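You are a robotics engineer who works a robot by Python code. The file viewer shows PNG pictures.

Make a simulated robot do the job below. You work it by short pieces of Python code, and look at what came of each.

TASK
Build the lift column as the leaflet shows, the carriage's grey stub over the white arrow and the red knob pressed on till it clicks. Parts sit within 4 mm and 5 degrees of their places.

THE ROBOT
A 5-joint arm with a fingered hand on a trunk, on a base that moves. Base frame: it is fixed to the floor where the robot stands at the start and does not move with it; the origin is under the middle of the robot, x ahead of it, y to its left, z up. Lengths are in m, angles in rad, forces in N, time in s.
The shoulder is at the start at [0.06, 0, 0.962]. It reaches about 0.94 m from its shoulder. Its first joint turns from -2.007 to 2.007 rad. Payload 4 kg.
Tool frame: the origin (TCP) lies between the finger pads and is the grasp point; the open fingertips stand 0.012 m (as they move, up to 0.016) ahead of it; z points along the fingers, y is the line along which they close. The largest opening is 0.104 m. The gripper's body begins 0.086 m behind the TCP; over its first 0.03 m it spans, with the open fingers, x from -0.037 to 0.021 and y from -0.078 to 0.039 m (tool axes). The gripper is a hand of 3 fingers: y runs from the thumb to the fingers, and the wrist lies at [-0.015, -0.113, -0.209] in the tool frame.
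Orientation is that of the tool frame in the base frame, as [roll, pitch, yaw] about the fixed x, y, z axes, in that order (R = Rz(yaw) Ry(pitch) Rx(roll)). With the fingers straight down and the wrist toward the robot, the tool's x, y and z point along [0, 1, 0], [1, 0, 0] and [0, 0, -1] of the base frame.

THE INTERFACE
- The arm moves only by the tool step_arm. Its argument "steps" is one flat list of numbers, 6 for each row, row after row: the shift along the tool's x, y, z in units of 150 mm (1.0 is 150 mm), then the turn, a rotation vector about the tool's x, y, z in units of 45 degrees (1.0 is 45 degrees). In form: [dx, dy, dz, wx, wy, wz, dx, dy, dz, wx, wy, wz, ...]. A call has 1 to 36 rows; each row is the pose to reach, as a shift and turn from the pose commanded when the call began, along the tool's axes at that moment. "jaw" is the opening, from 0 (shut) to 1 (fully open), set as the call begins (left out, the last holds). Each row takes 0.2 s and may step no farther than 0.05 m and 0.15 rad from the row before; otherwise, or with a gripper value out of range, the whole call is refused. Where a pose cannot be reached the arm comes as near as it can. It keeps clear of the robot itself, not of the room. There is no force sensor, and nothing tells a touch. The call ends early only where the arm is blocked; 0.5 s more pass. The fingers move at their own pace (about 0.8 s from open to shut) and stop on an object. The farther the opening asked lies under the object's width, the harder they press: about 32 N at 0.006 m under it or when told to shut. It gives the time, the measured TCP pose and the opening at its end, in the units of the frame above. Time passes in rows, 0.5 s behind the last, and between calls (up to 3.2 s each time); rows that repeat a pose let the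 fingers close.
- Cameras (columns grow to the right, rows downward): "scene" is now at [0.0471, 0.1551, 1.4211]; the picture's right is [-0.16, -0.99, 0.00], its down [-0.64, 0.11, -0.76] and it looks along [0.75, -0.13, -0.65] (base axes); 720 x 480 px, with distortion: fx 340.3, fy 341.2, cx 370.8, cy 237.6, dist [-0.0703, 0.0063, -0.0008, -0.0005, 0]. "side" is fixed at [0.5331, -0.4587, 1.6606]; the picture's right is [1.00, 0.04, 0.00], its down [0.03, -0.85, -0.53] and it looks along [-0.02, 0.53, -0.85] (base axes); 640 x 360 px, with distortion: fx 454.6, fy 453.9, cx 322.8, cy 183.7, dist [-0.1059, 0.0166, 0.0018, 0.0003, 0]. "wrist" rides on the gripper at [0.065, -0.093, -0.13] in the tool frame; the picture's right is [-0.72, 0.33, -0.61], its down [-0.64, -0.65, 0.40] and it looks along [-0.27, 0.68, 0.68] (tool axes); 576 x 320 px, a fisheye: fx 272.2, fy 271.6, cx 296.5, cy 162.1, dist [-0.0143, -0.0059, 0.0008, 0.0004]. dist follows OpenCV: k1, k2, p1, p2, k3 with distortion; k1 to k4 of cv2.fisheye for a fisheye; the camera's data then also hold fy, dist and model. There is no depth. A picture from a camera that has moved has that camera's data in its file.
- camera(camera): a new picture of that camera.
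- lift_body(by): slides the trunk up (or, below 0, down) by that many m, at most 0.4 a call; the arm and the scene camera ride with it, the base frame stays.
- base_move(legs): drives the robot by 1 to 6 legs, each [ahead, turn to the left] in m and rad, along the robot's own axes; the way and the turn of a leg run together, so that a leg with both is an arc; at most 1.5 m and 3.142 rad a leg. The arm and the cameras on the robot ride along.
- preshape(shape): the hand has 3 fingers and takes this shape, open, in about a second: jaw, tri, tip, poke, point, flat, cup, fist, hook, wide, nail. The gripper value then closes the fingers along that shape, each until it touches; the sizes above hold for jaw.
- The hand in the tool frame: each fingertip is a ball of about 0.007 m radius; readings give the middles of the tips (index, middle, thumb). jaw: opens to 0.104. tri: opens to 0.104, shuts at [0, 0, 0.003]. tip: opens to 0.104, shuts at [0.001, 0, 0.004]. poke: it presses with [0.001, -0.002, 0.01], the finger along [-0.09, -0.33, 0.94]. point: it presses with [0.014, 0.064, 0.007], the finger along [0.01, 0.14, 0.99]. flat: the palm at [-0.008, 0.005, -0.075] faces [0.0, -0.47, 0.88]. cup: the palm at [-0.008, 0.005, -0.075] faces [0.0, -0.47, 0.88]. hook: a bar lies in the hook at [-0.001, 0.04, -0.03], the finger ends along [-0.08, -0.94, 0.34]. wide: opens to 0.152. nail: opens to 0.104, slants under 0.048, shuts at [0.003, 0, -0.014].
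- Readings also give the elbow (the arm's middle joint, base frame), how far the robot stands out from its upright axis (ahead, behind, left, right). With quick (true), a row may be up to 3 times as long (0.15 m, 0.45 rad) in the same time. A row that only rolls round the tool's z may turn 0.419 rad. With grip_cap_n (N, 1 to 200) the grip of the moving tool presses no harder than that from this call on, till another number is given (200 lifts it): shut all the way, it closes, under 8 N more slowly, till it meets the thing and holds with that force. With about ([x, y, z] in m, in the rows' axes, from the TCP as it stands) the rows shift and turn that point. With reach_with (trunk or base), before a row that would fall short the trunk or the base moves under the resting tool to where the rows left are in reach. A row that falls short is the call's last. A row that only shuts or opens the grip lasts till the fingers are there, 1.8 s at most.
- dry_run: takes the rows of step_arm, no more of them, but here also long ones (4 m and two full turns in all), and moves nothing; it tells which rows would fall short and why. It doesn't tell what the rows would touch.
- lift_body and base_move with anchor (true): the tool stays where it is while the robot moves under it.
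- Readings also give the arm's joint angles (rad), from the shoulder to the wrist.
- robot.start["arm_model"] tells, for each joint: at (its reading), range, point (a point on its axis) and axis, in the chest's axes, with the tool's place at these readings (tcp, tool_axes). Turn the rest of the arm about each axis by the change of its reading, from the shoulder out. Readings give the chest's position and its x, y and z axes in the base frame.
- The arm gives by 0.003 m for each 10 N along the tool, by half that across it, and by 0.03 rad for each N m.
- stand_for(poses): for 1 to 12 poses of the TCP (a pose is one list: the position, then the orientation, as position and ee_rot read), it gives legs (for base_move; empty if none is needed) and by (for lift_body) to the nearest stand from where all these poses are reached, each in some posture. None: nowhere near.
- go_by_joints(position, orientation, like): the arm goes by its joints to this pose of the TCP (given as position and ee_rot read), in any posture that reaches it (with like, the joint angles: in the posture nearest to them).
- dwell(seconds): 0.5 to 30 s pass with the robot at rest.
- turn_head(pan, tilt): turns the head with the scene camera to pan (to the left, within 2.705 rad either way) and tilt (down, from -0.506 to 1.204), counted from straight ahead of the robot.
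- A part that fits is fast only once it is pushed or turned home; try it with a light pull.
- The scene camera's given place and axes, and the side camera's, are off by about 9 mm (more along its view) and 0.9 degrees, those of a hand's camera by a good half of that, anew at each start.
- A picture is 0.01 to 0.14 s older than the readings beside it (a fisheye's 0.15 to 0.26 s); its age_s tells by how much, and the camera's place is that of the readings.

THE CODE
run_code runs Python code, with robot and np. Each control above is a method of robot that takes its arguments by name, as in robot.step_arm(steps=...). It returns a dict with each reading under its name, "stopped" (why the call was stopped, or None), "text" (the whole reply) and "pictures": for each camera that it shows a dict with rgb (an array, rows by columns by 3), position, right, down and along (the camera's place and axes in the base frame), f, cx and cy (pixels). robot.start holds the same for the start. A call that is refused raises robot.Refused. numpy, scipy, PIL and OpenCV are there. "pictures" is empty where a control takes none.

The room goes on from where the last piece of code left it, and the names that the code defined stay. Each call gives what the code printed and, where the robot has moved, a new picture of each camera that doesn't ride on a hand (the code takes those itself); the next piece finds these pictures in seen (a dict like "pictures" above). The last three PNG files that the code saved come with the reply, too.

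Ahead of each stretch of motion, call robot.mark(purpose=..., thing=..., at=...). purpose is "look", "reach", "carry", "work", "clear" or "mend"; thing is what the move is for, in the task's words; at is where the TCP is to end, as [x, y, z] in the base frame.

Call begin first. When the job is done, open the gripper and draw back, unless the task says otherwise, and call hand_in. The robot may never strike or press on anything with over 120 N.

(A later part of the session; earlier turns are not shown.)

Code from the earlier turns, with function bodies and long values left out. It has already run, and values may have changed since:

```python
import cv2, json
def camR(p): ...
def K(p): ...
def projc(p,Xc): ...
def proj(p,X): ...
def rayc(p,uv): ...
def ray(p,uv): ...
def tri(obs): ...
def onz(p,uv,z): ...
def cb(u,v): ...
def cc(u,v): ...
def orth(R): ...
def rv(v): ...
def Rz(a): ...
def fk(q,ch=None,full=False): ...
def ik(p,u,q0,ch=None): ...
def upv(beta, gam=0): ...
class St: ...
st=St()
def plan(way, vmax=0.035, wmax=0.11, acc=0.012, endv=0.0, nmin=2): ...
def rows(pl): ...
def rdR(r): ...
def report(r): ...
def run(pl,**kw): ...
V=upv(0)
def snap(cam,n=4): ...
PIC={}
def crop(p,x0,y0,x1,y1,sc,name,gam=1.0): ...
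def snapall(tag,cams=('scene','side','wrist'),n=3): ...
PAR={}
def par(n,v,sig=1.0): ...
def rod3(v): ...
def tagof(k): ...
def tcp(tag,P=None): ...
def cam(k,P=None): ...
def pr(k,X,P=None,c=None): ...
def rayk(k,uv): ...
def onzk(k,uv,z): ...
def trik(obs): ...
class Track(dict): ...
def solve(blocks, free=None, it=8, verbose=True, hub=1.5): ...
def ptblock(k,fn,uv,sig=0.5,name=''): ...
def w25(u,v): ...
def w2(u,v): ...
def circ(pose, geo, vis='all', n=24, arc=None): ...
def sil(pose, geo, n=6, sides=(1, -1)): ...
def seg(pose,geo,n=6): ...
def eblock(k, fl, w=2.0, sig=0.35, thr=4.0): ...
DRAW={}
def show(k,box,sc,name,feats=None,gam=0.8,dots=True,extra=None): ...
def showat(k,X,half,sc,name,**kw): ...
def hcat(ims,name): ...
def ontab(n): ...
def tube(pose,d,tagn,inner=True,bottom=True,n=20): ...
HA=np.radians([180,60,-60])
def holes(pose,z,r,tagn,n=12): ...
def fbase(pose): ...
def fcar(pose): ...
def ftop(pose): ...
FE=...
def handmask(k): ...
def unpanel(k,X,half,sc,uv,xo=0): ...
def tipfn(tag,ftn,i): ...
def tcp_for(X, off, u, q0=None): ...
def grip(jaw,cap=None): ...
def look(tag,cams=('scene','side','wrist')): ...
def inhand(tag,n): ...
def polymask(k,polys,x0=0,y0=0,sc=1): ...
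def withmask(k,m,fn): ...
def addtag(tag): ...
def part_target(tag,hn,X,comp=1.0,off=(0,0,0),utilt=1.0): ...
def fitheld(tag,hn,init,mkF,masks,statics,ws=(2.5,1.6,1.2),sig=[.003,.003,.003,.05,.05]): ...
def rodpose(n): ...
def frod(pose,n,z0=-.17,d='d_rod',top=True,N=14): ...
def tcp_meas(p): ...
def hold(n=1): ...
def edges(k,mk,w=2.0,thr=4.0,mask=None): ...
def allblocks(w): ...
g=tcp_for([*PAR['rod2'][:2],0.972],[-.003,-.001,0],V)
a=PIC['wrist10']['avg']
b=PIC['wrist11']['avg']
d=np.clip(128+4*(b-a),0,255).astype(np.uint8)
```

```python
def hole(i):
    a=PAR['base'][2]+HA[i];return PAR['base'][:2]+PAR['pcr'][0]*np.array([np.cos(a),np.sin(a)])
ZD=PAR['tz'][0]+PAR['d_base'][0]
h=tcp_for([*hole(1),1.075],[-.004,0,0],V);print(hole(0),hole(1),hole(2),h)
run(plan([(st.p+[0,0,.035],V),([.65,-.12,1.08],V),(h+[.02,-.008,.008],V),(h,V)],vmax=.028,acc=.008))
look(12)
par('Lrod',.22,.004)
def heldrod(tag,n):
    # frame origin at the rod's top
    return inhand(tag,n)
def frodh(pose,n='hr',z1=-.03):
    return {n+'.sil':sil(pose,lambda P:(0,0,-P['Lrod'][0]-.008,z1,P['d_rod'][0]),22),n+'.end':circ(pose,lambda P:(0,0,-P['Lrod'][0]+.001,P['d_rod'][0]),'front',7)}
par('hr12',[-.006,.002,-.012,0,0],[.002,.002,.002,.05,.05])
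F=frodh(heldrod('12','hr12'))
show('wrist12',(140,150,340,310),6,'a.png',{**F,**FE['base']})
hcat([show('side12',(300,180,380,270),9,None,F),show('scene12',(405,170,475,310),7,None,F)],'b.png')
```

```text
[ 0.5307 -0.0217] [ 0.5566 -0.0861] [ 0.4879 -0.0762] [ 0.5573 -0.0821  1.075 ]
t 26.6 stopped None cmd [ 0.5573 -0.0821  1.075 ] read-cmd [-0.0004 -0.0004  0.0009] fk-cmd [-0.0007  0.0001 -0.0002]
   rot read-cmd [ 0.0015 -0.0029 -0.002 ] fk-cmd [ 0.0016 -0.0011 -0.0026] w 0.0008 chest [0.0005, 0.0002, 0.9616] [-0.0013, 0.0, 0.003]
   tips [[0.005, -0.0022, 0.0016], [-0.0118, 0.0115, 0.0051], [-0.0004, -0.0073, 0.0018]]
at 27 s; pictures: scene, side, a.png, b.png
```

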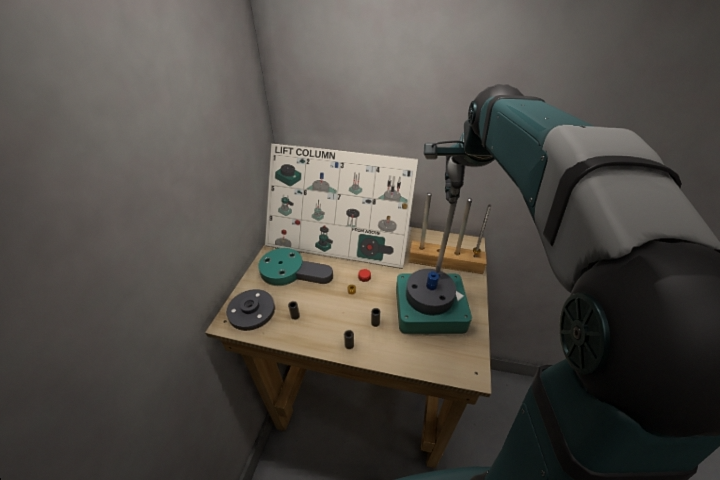

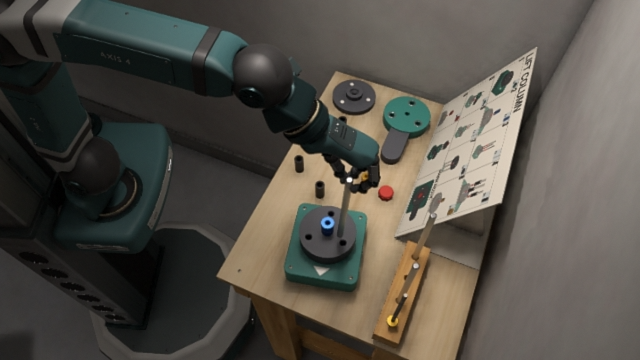

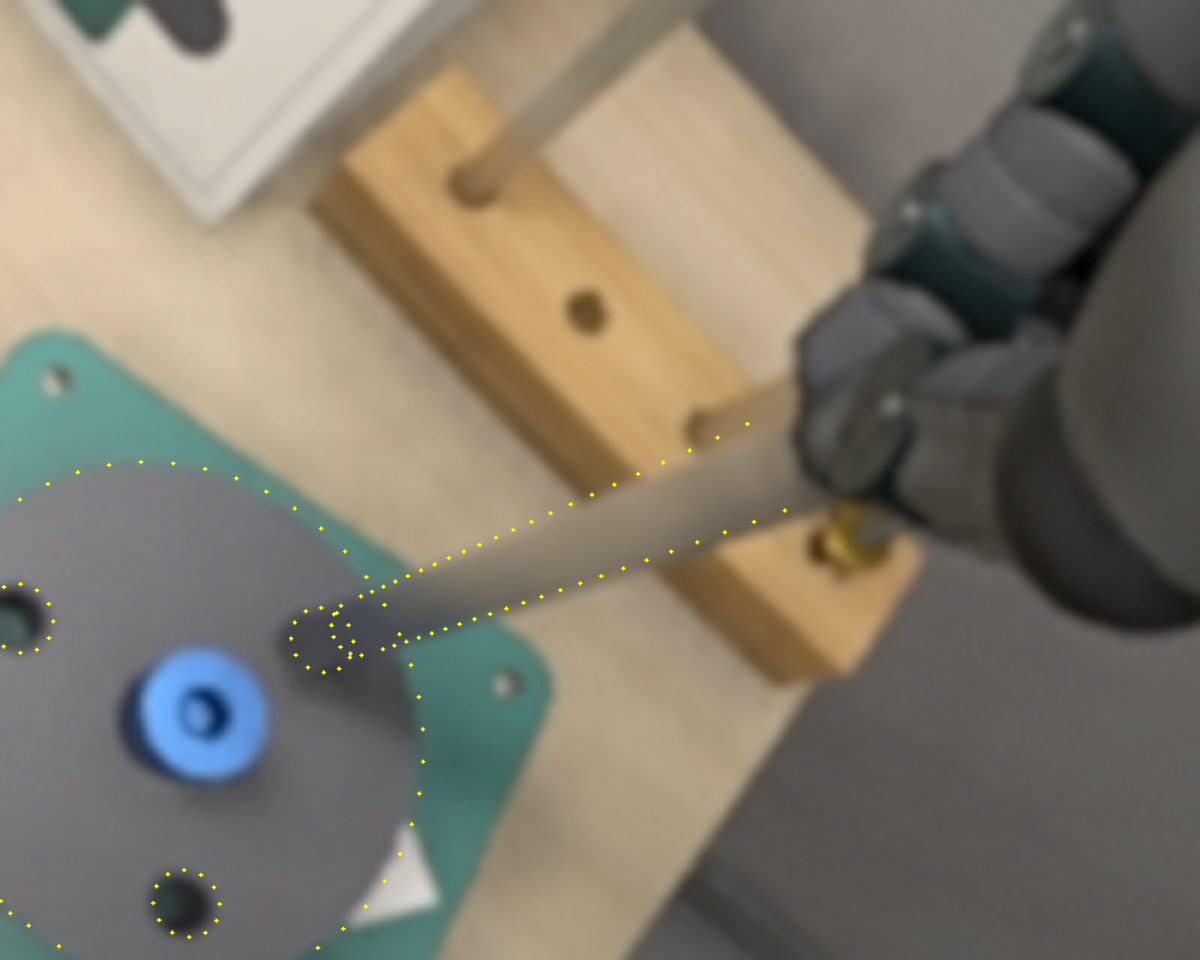

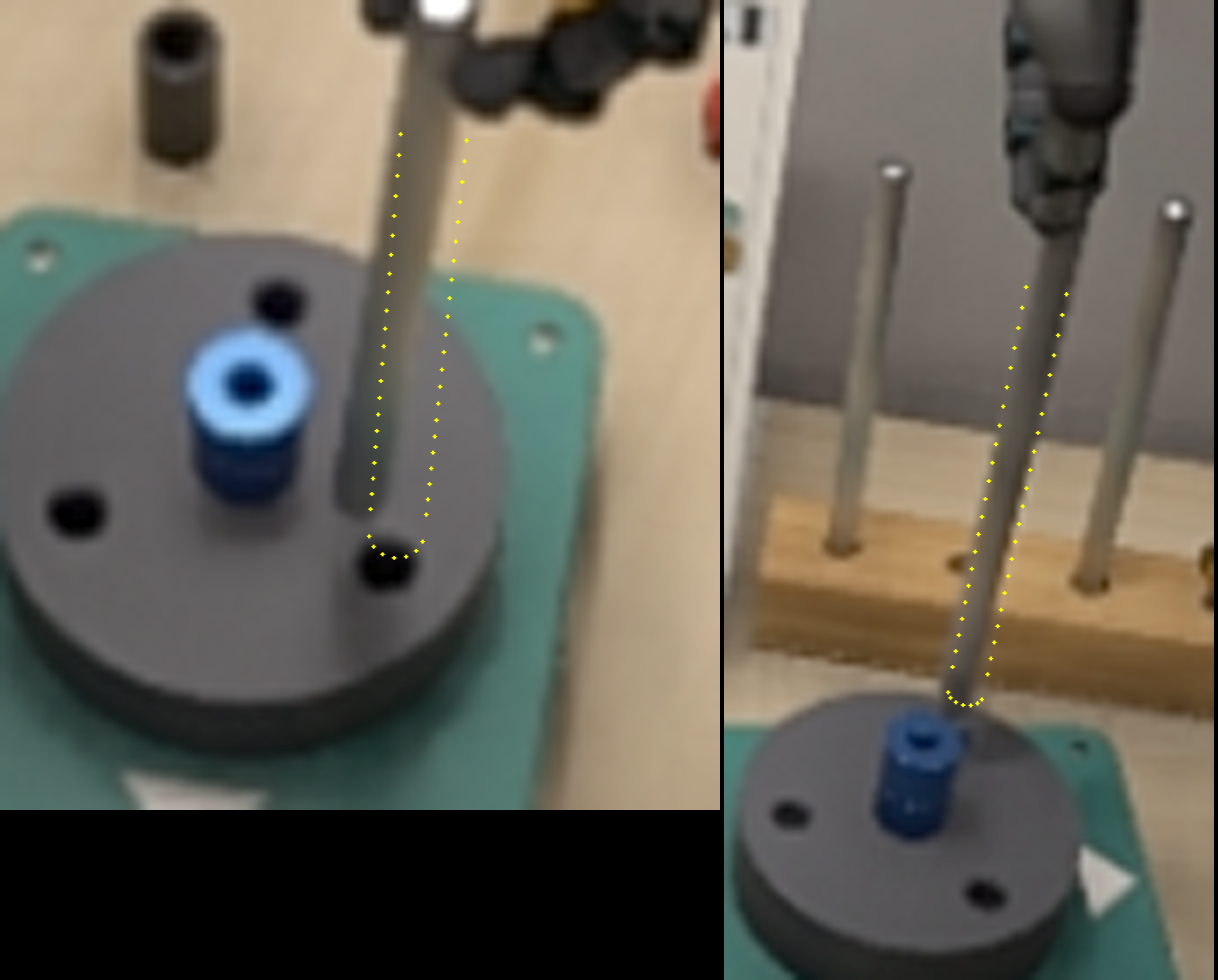

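```python
def unc(x0,y0,sc,u,v): return ((u+.5)/sc-.5+x0,(v+.5)/sc-.5+y0)
Xb,e=trik([('side12',unc(300,180,9,358,495)),('scene12',unc(405,170,7,958-724,706)),('wrist12',unc(140,150,6,308,646))]);print(Xb,e)
def rodinit(tag,Xb,top=(-.007,.0,-.012)):
    t,R=tcp(tag);b=R.T@(Xb-t);d=b-np.array(top);L=np.linalg.norm(d);d/=L
    return np.r_[top,-d[1],d[0]],L
ini,L=rodinit('12',Xb);print(ini,L)
def bright(k,X,r=4):
    u=pr(k,X)[0];x0,y0=int(round(u[0]))-r,int(round(u[1]))-r
    a=(PIC[k]['avg'][y0:y0+2*r+1,x0:x0+2*r+1].min(2)/255.)**2.2;a=np.maximum(a-0.5*a.max(),0);yy,xx=np.mgrid[:2*r+1,:2*r+1]
    return np.array([x0+(a*xx).sum()/a.sum(),y0+(a*yy).sum()/a.sum()])
def fitrod(tag,ini,statics,cams=('wrist','side','scene'),ws=(2.5,1.6,1.2),freeL=False,topdot=True,mk=frodh,extra=[]):
    hn='hr'+tag;par(hn,ini,[.002,.002,.002,.05,.05]);pose=inhand(tag,hn);F=mk(pose)
    for w in ws:
        Bq=list(extra)
        for k,fl in statics: Bq+=eblock(k,fl,w)
        for c in cams: Bq+=eblock(c+tag,F,w,thr=2.5)
        if topdot: Bq.append(ptblock('side'+tag,lambda P:pose(P)[0],bright('side'+tag,pose(PAR)[0]),.5,'top'))
        SD=solve(Bq,free=[hn,'tcp'+tag,'scene'+tag]+(['Lrod'] if freeL else []),it=4,verbose=False)
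    t,R=pose(PAR);tb=t-R[:,2]*PAR['Lrod'][0]
    print(hn,PAR[hn],'+-',SD[hn],'L',PAR['Lrod'],'\n top',t,'foot',tb,'axis',R[:,2],'tcp-cmd',tcp(tag)[0]-PIC['wrist'+tag]['cmd'][0],'rms',[round(float(np.sqrt(np.mean(f(PAR)**2))),2) for n,f in Bq])
    return F,Bq,tb,R
def addscene(tag): par('scene'+tag,np.zeros(6),[.0003]*3+[.0004]*3)
addscene('12')
Fb12={k:FE['base'][k] for k in('base.top','base.h0','base.h2')}
F,B12,tb,Rb=fitrod('12',ini,[('wrist12',Fb12),('wrist12',{k:FE['blue2'][k] for k in('blue2.top','blue2.in')}),('scene12',Fb12),('scene12',FE['car'])],freeL=True)
print(tb[:2]-hole(1),PAR['tcp12'],PAR['scene12'])
show('wrist12',(120,170,320,320),6,'a.png')
hcat([show('side12',(300,170,380,270),9,None),show('scene12',(405,170,475,310),7,None)],'b.png')
```

```text
[ 0.549  -0.0804  0.8712] [array([-0.2, -0.1]), array([-0.7,  0.2]), array([1.5, 0.5])]
[-0.007   0.     -0.012   0.0372  0.0305] 0.21639290055065669
hr12 [-0.0091  0.0024 -0.0128  0.0489  0.0497] +- [0.0003 0.0004 0.0013 0.0021 0.0018] L [0.2221] 
 top [ 0.5572 -0.0923  1.0893] foot [ 0.5494 -0.0788  0.8678] axis [ 0.0351 -0.0607  0.9975] tcp-cmd [-0.0007 -0.0007  0.0016] rms [0.83, 0.69, 0.66, 0.58, 0.81, 0.76, 0.93, 0.54]
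[-0.0072  0.0072] [-0.     -0.0009  0.0012  0.0005 -0.0015 -0.0013] [ 0.      0.0001 -0.0001 -0.0001  0.0001  0.    ]
at 27 s; pictures: a.png, b.png
```

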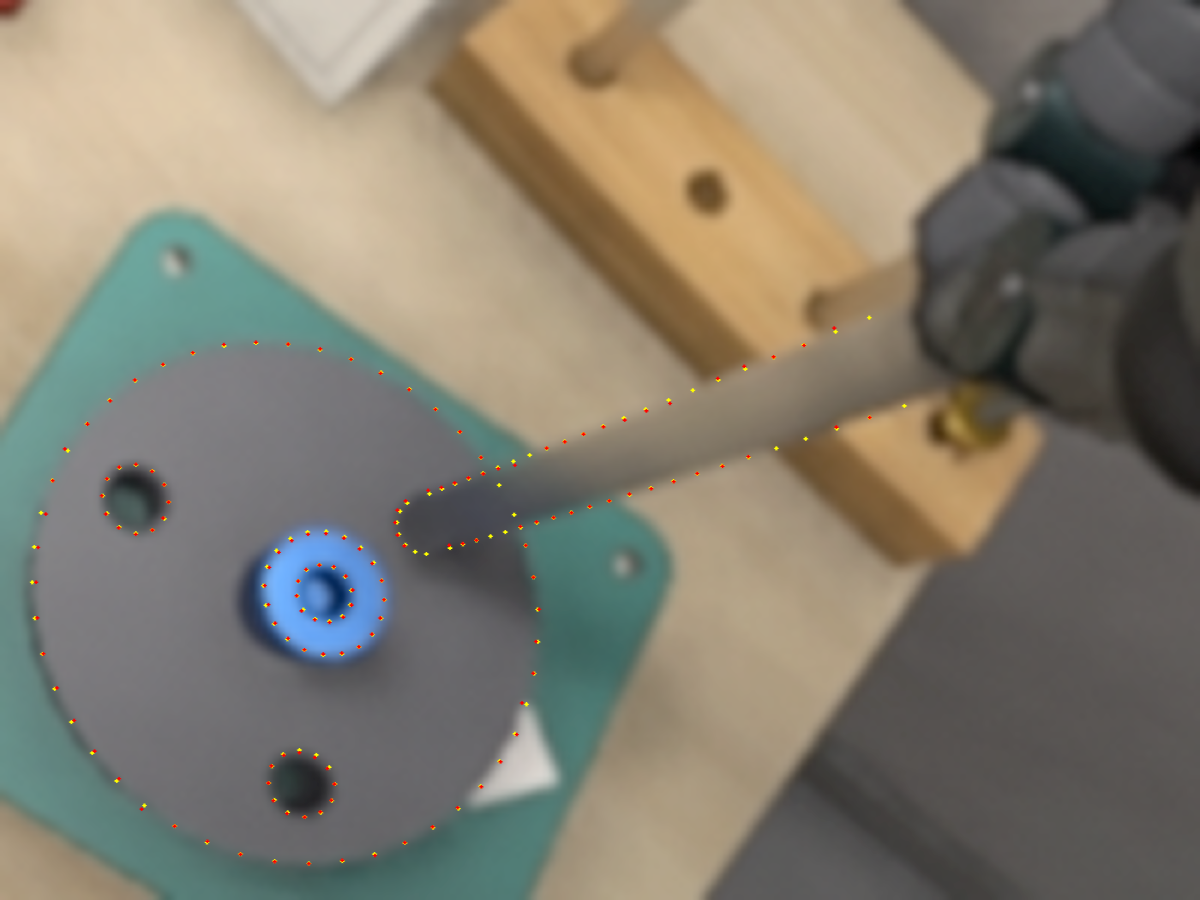

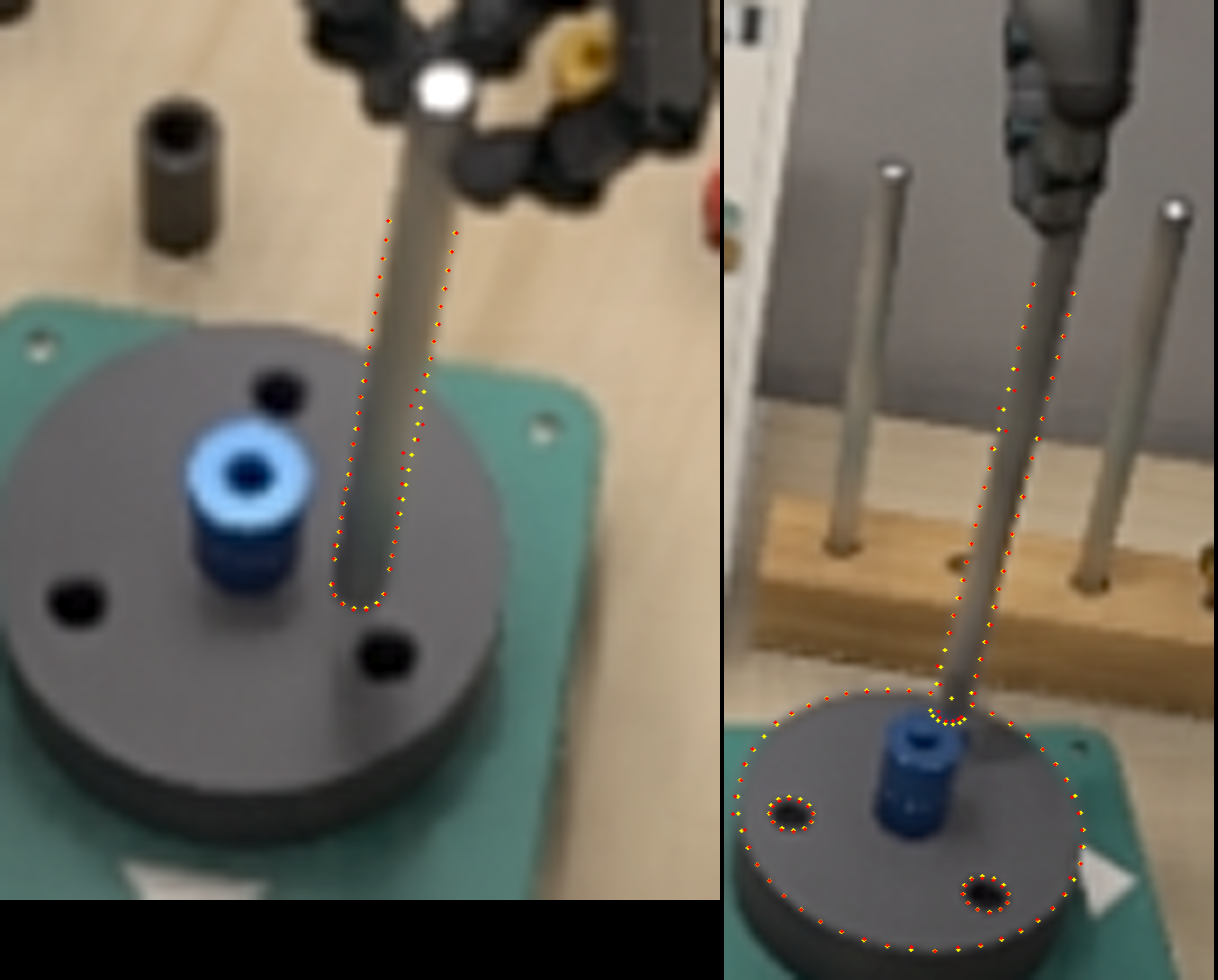

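```python
def rod_target(tag,X,comp=0.3): return part_target(tag,'hr'+tag,X,comp,off=(0,0,-PAR['Lrod'][0]))
p1,u1=rod_target('12',[*hole(1),ZD+.004]);print(p1,u1)
run(plan([(p1,u1)],vmax=.008,acc=.004))
look(13);addscene('13')
def basest(tag,hs=('base.h0','base.h2')):
    f={k:FE['base'][k] for k in('base.top',)+tuple(hs)}
    return [('wrist'+tag,f),('wrist'+tag,{k:FE['blue2'][k] for k in('blue2.top','blue2.in')}),('scene'+tag,f),('scene'+tag,FE['car'])]
F,B13,tb,Rb=fitrod('13',PAR['hr12'],basest('13'))
print(tb[:2]-hole(1),tb[2]-ZD,PAR['tcp13'])
hcat([showat('wrist13',tb,30,10,None),showat('side13',tb,25,12,None)],'a.png')
```

```text
[ 0.556  -0.0772  1.06  ] [-0.0506  0.048  -0.9976]
t 27.6 stopped None cmd [ 0.556  -0.0772  1.06  ] read-cmd [ 0.0001 -0.0002  0.0005] fk-cmd [ 0.0002 -0.0005  0.0002]
   rot read-cmd [ 0.0015 -0.0007 -0.0025] fk-cmd [ 0.0014  0.0006 -0.0026] w 0.0008 chest [0.0005, 0.0003, 0.9616] [-0.0013, 0.0, 0.003]
   tips [[0.005, -0.0022, 0.0016], [-0.0118, 0.0115, 0.0051], [-0.0004, -0.0073, 0.0018]]
hr13 [-0.0098  0.0033 -0.0145  0.0629  0.0724] +- [0.0003 0.0004 0.0007 0.0021 0.0018] L [0.2221] 
 top [ 0.5567 -0.0875  1.0773] foot [ 0.5533 -0.0816  0.8553] axis [ 0.0152 -0.0267  0.9995] tcp-cmd [-0.0008 -0.001   0.0022] rms [0.69, 0.85, 0.65, 0.57, 1.11, 1.03, 0.88, 0.71]
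[-0.0032  0.0045] 0.007528730653047377 [-0.0011 -0.0007  0.002   0.0019  0.0024 -0.003 ]
at 28 s; pictures: scene, side, a.png
```

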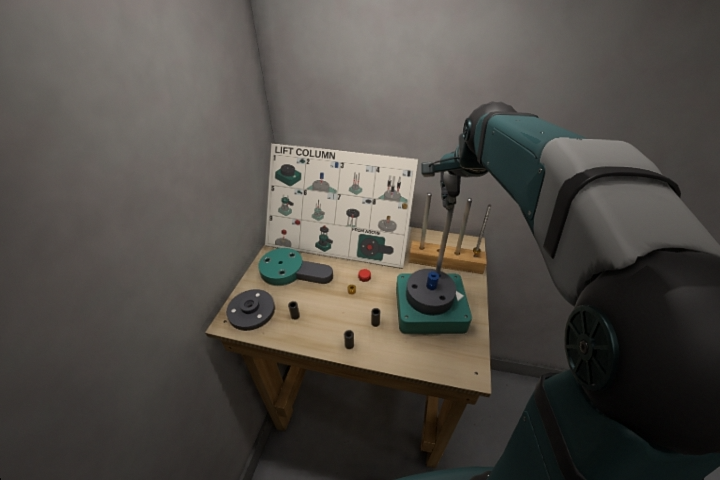

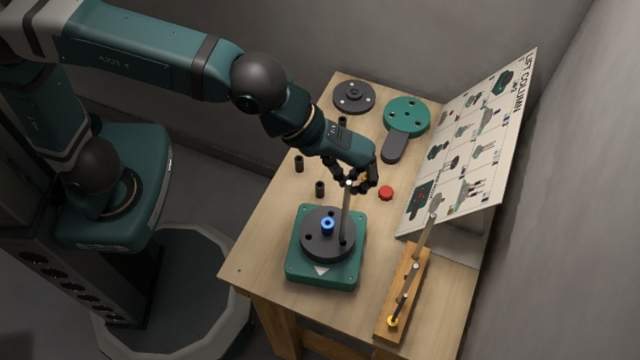

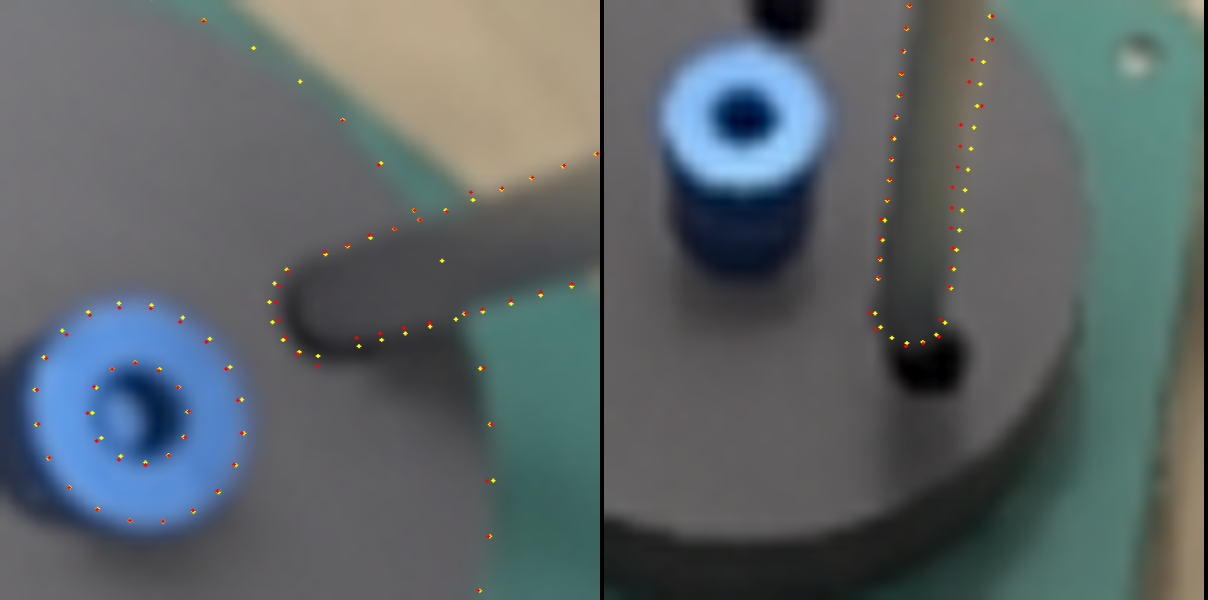

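```python
def fitrod(tag,ini,statics,cams=('wrist','side','scene'),ws=(2.5,1.6,1.2),freeL=False,topdot=True,mk=frodh,extra=[],ends=('side',),zsig=.002):
    hn='hr'+tag;par(hn,ini,[.002,.002,zsig,.05,.05]);pose=inhand(tag,hn);F=mk(pose)
    for w in ws:
        Bq=list(extra)
        for k,fl in statics: Bq+=eblock(k,fl,w)
        for c in cams:
            DRAW.get(c+tag,{}).pop('hr.end',None)
            Bq+=eblock(c+tag,{a:b for a,b in F.items() if c in ends or not a.endswith('.end')},w,thr=2.5)
        if topdot: Bq.append(ptblock('side'+tag,lambda P:pose(P)[0],bright('side'+tag,pose(PAR)[0]),.5,'top'))
        SD=solve(Bq,free=[hn,'tcp'+tag,'scene'+tag]+(['Lrod'] if freeL else []),it=4,verbose=False)
    t,R=pose(PAR);tb=t-R[:,2]*PAR['Lrod'][0]
    print(hn,PAR[hn],'+-',SD[hn],'L',PAR['Lrod'],'\n top',t,'foot',tb,'axis',R[:,2],'tcp-cmd',tcp(tag)[0]-PIC['wrist'+tag]['cmd'][0],'rms',[round(float(np.sqrt(np.mean(f(PAR)**2))),2) for n,f in Bq])
    return F,Bq,tb,R
PAR['tcp13'][:]=0
F,B13,tb,Rb=fitrod('13',PAR['hr13'],basest('13'),ends=())
print(tb[:2]-hole(1),tb[2]-ZD,PAR['tcp13'])
hcat([show(k,(180,180,330,270),5,None,{}) for k in('wrist12','wrist13')],'a.png')
def diffim(k,k0,box,sc,g=3):
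    x0,y0,x1,y1=box;d=np.clip(128+g*(PIC[k]['avg']-PIC[k0]['avg']),0,255).astype(np.uint8)
    return cv2.resize(d[y0:y1,x0:x1],None,fx=sc,fy=sc,interpolation=cv2.INTER_CUBIC)
hcat([show('side13',(325,170,365,255),12,None),diffim('side13','side8',(325,170,365,255),12),show('scene13',(420,190,465,290),10,None)],'b.png')
```

```text
hr13 [-0.0101  0.0034 -0.0138  0.0655  0.0763] +- [0.0004 0.0004 0.0013 0.0024 0.0022] L [0.2221] 
 top [ 0.5569 -0.0878  1.0766] foot [ 0.5531 -0.081   0.8547] axis [ 0.0173 -0.0305  0.9994] tcp-cmd [-0.0008 -0.0009  0.0022] rms [0.7, 0.82, 0.67, 0.57, 0.78, 1.0, 1.06, 0.27]
[-0.0035  0.005 ] 0.006910459336942787 [-0.001  -0.0006  0.002   0.0015  0.0024 -0.0028]
at 28 s; pictures: a.png, b.png
```

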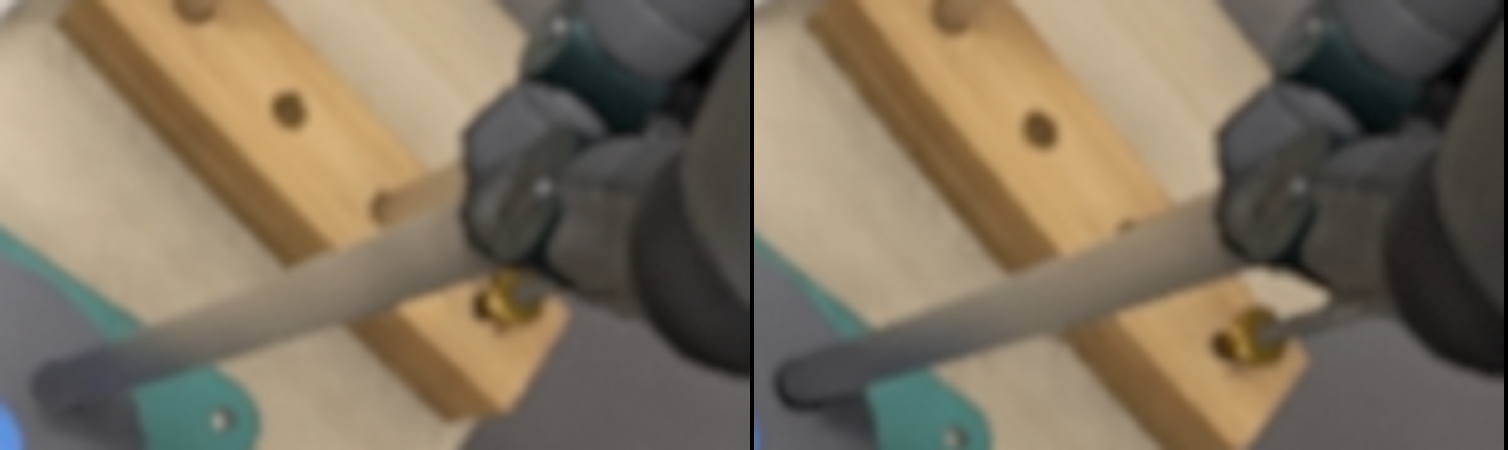

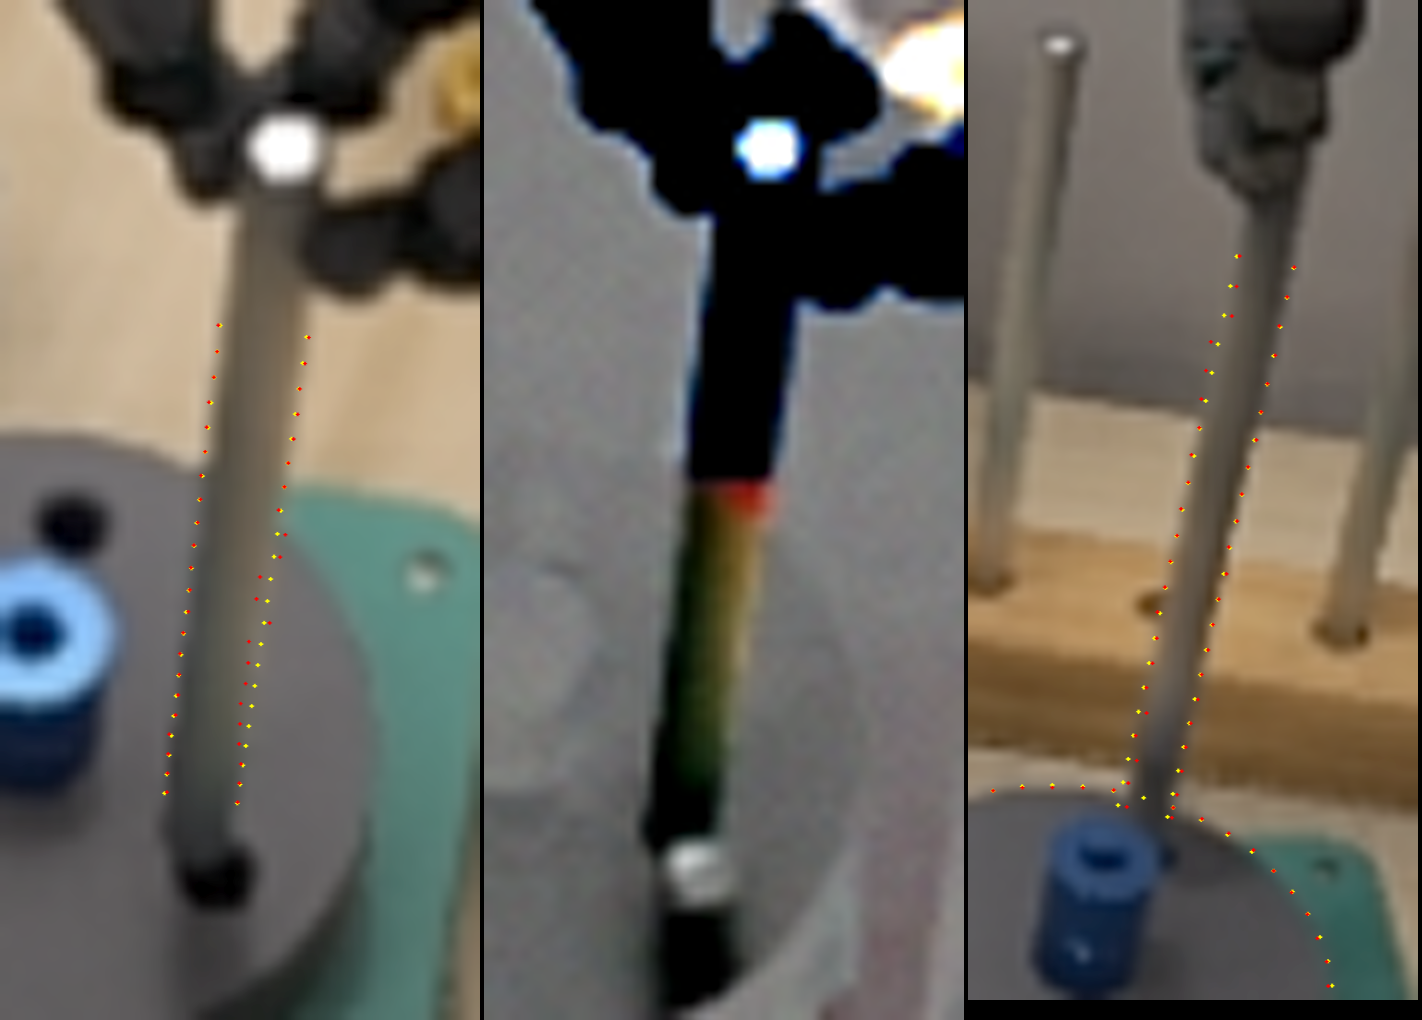

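```python
def shift(ds,vmax=.006,acc=.004,**kw):
    # move by the given offsets (base frame), keeping the up vector in the hand
    u=st.R.T@[0,0,1.];p=st.p.copy()
    return run(plan([(p+np.array(d),u) for d in ds],vmax=vmax,acc=acc),**kw)
shift([(.0033,-.0047,-.003)],vmax=.003,acc=.003)
look(14);addscene('14')
F,B14,tb,Rb=fitrod('14',PAR['hr13'],basest('14'),ends=())
print(tb[:2]-hole(1),tb[2]-ZD,PAR['tcp14'])
hcat([showat('wrist14',tb,25,10,None),showat('side14',tb,20,12,None),showat('scene14',tb,20,12,None)],'a.png')
```

```text
t 28.5 stopped None cmd [ 0.5593 -0.0819  1.057 ] read-cmd [ 0.0009 -0.0011 -0.0002] fk-cmd [ 0.0003 -0.0002  0.0003]
   rot read-cmd [-0.0024 -0.0002  0.0005] fk-cmd [-0.0017  0.0012  0.0023] w 0.0008 chest [0.0006, 0.0002, 0.9616] [-0.0013, 0.0, 0.003]
   tips [[0.005, -0.0022, 0.0016], [-0.0118, 0.0115, 0.0051], [-0.0004, -0.0073, 0.0018]]
hr14 [-0.01    0.0033 -0.0141  0.0595  0.065 ] +- [0.0003 0.0004 0.0013 0.0025 0.0022] L [0.2221] 
 top [ 0.5606 -0.092   1.0728] foot [ 0.5579 -0.0885  0.8507] axis [ 0.0118 -0.0154  0.9998] tcp-cmd [-0.0003 -0.0006  0.0011] rms [0.84, 0.75, 0.65, 0.59, 1.0, 1.24, 0.88, 0.54]
[ 0.0014 -0.0025] 0.0029655452076423616 [-0.001  -0.0001  0.0016  0.0012  0.0009 -0.0002]
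at 28 s; pictures: scene, side, a.png
```

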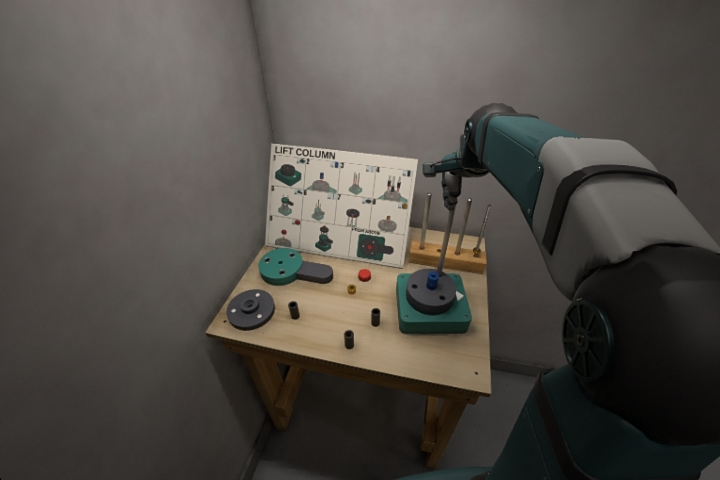

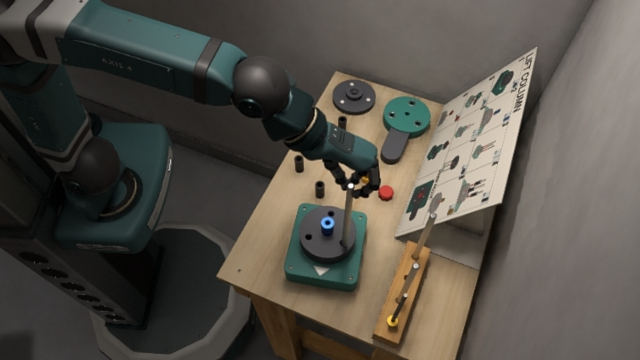

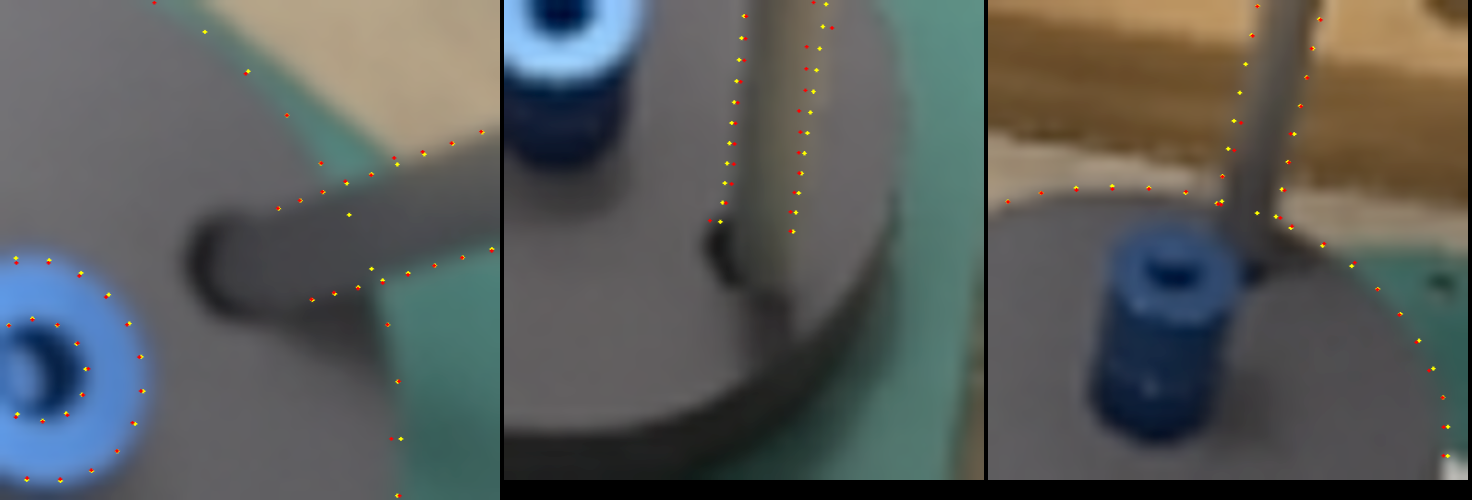

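```python
look(15);addscene('15')
for c in('scene','side','wrist'): print(c,PIC[c+'14']['age_s'],PIC[c+'15']['age_s'],PIC[c+'14']['noise'],PIC[c+'15']['noise'],PIC[c+'13']['noise'])
hcat([diffim('side15','side14',(325,170,365,255),8,6),diffim('wrist15','wrist14',(150,180,330,300),5,6)],'a.png')
F,B15,tb,Rb=fitrod('15',PAR['hr14'],basest('15'),ends=())
print(tb[:2]-hole(1),tb[2]-ZD,PAR['tcp15'])
```

```text
scene 0.041 0.041 1.0825288178060168 1.0820278108703882 1.0812490814538287
side 0.023 0.023 1.1032789336399746 1.1004540111568935 1.1020066267065893
wrist 0.152 0.152 1.37035158313917 5.793208861947578 2.18633734870328
hr15 [-0.0102  0.0033 -0.0142  0.0583  0.0653] +- [0.0003 0.0004 0.0013 0.0025 0.0022] L [0.2221] 
 top [ 0.5605 -0.0921  1.0731] foot [ 0.5582 -0.0887  0.851 ] axis [ 0.0105 -0.0155  0.9998] tcp-cmd [-0.0003 -0.0005  0.0012] rms [0.76, 0.71, 0.64, 0.58, 0.96, 1.15, 0.87, 0.51]
[ 0.0016 -0.0026] 0.003240131385903733 [-0.001   0.      0.0018  0.0011  0.0009 -0.0002]
at 28 s; pictures: a.png
```

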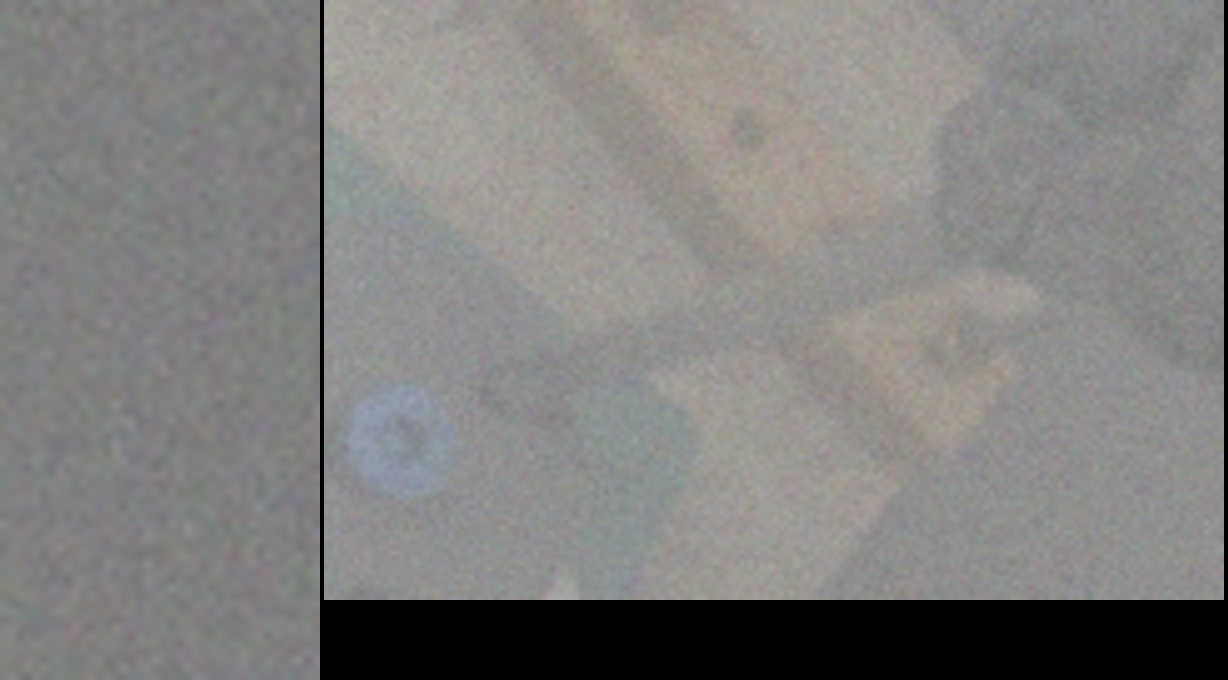

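```python
def wait(t=1.0):
    st.r=robot.dwell(seconds=t)
wait(1.0);report(st.r)
look(16);addscene('16')
hcat([diffim('side16','side15',(325,170,365,255),8,6),diffim('wrist16','wrist15',(150,180,330,300),5,6)],'a.png')
F,B16,tb,Rb=fitrod('16',PAR['hr15'],basest('16'),ends=())
print(tb[:2]-hole(1),tb[2]-ZD,PAR['tcp16'])
hcat([showat('wrist16',tb,25,10,None),showat('side16',tb,20,12,None),showat('scene16',tb,20,12,None)],'b.png')
```

```text
t 29.5 stopped None cmd [ 0.5593 -0.0819  1.057 ] read-cmd [ 0.0006 -0.0009 -0.0001] fk-cmd [ 0.0003 -0.0002  0.0003]
   rot read-cmd [-0.0024 -0.0002  0.0005] fk-cmd [-0.0017  0.0012  0.0023] w 0.0008 chest [0.0004, 0.0002, 0.9616] [-0.0013, 0.0, 0.003]
   tips [[0.005, -0.0022, 0.0016], [-0.0118, 0.0115, 0.0051], [-0.0004, -0.0073, 0.0018]]
hr16 [-0.0096  0.0026 -0.014   0.0604  0.0667] +- [0.0003 0.0004 0.0013 0.0025 0.0022] L [0.2221] 
 top [ 0.5602 -0.0916  1.0726] foot [ 0.5575 -0.088   0.8506] axis [ 0.0119 -0.0164  0.9998] tcp-cmd [-0.0001 -0.0007  0.001 ] rms [0.85, 0.73, 0.64, 0.64, 0.7, 1.18, 0.98, 0.29]
[ 0.0009 -0.0019] 0.0027955642349257737 [-0.0005 -0.0003  0.0015  0.0004  0.0004  0.0003]
at 29 s; pictures: scene, side, a.png, b.png
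```

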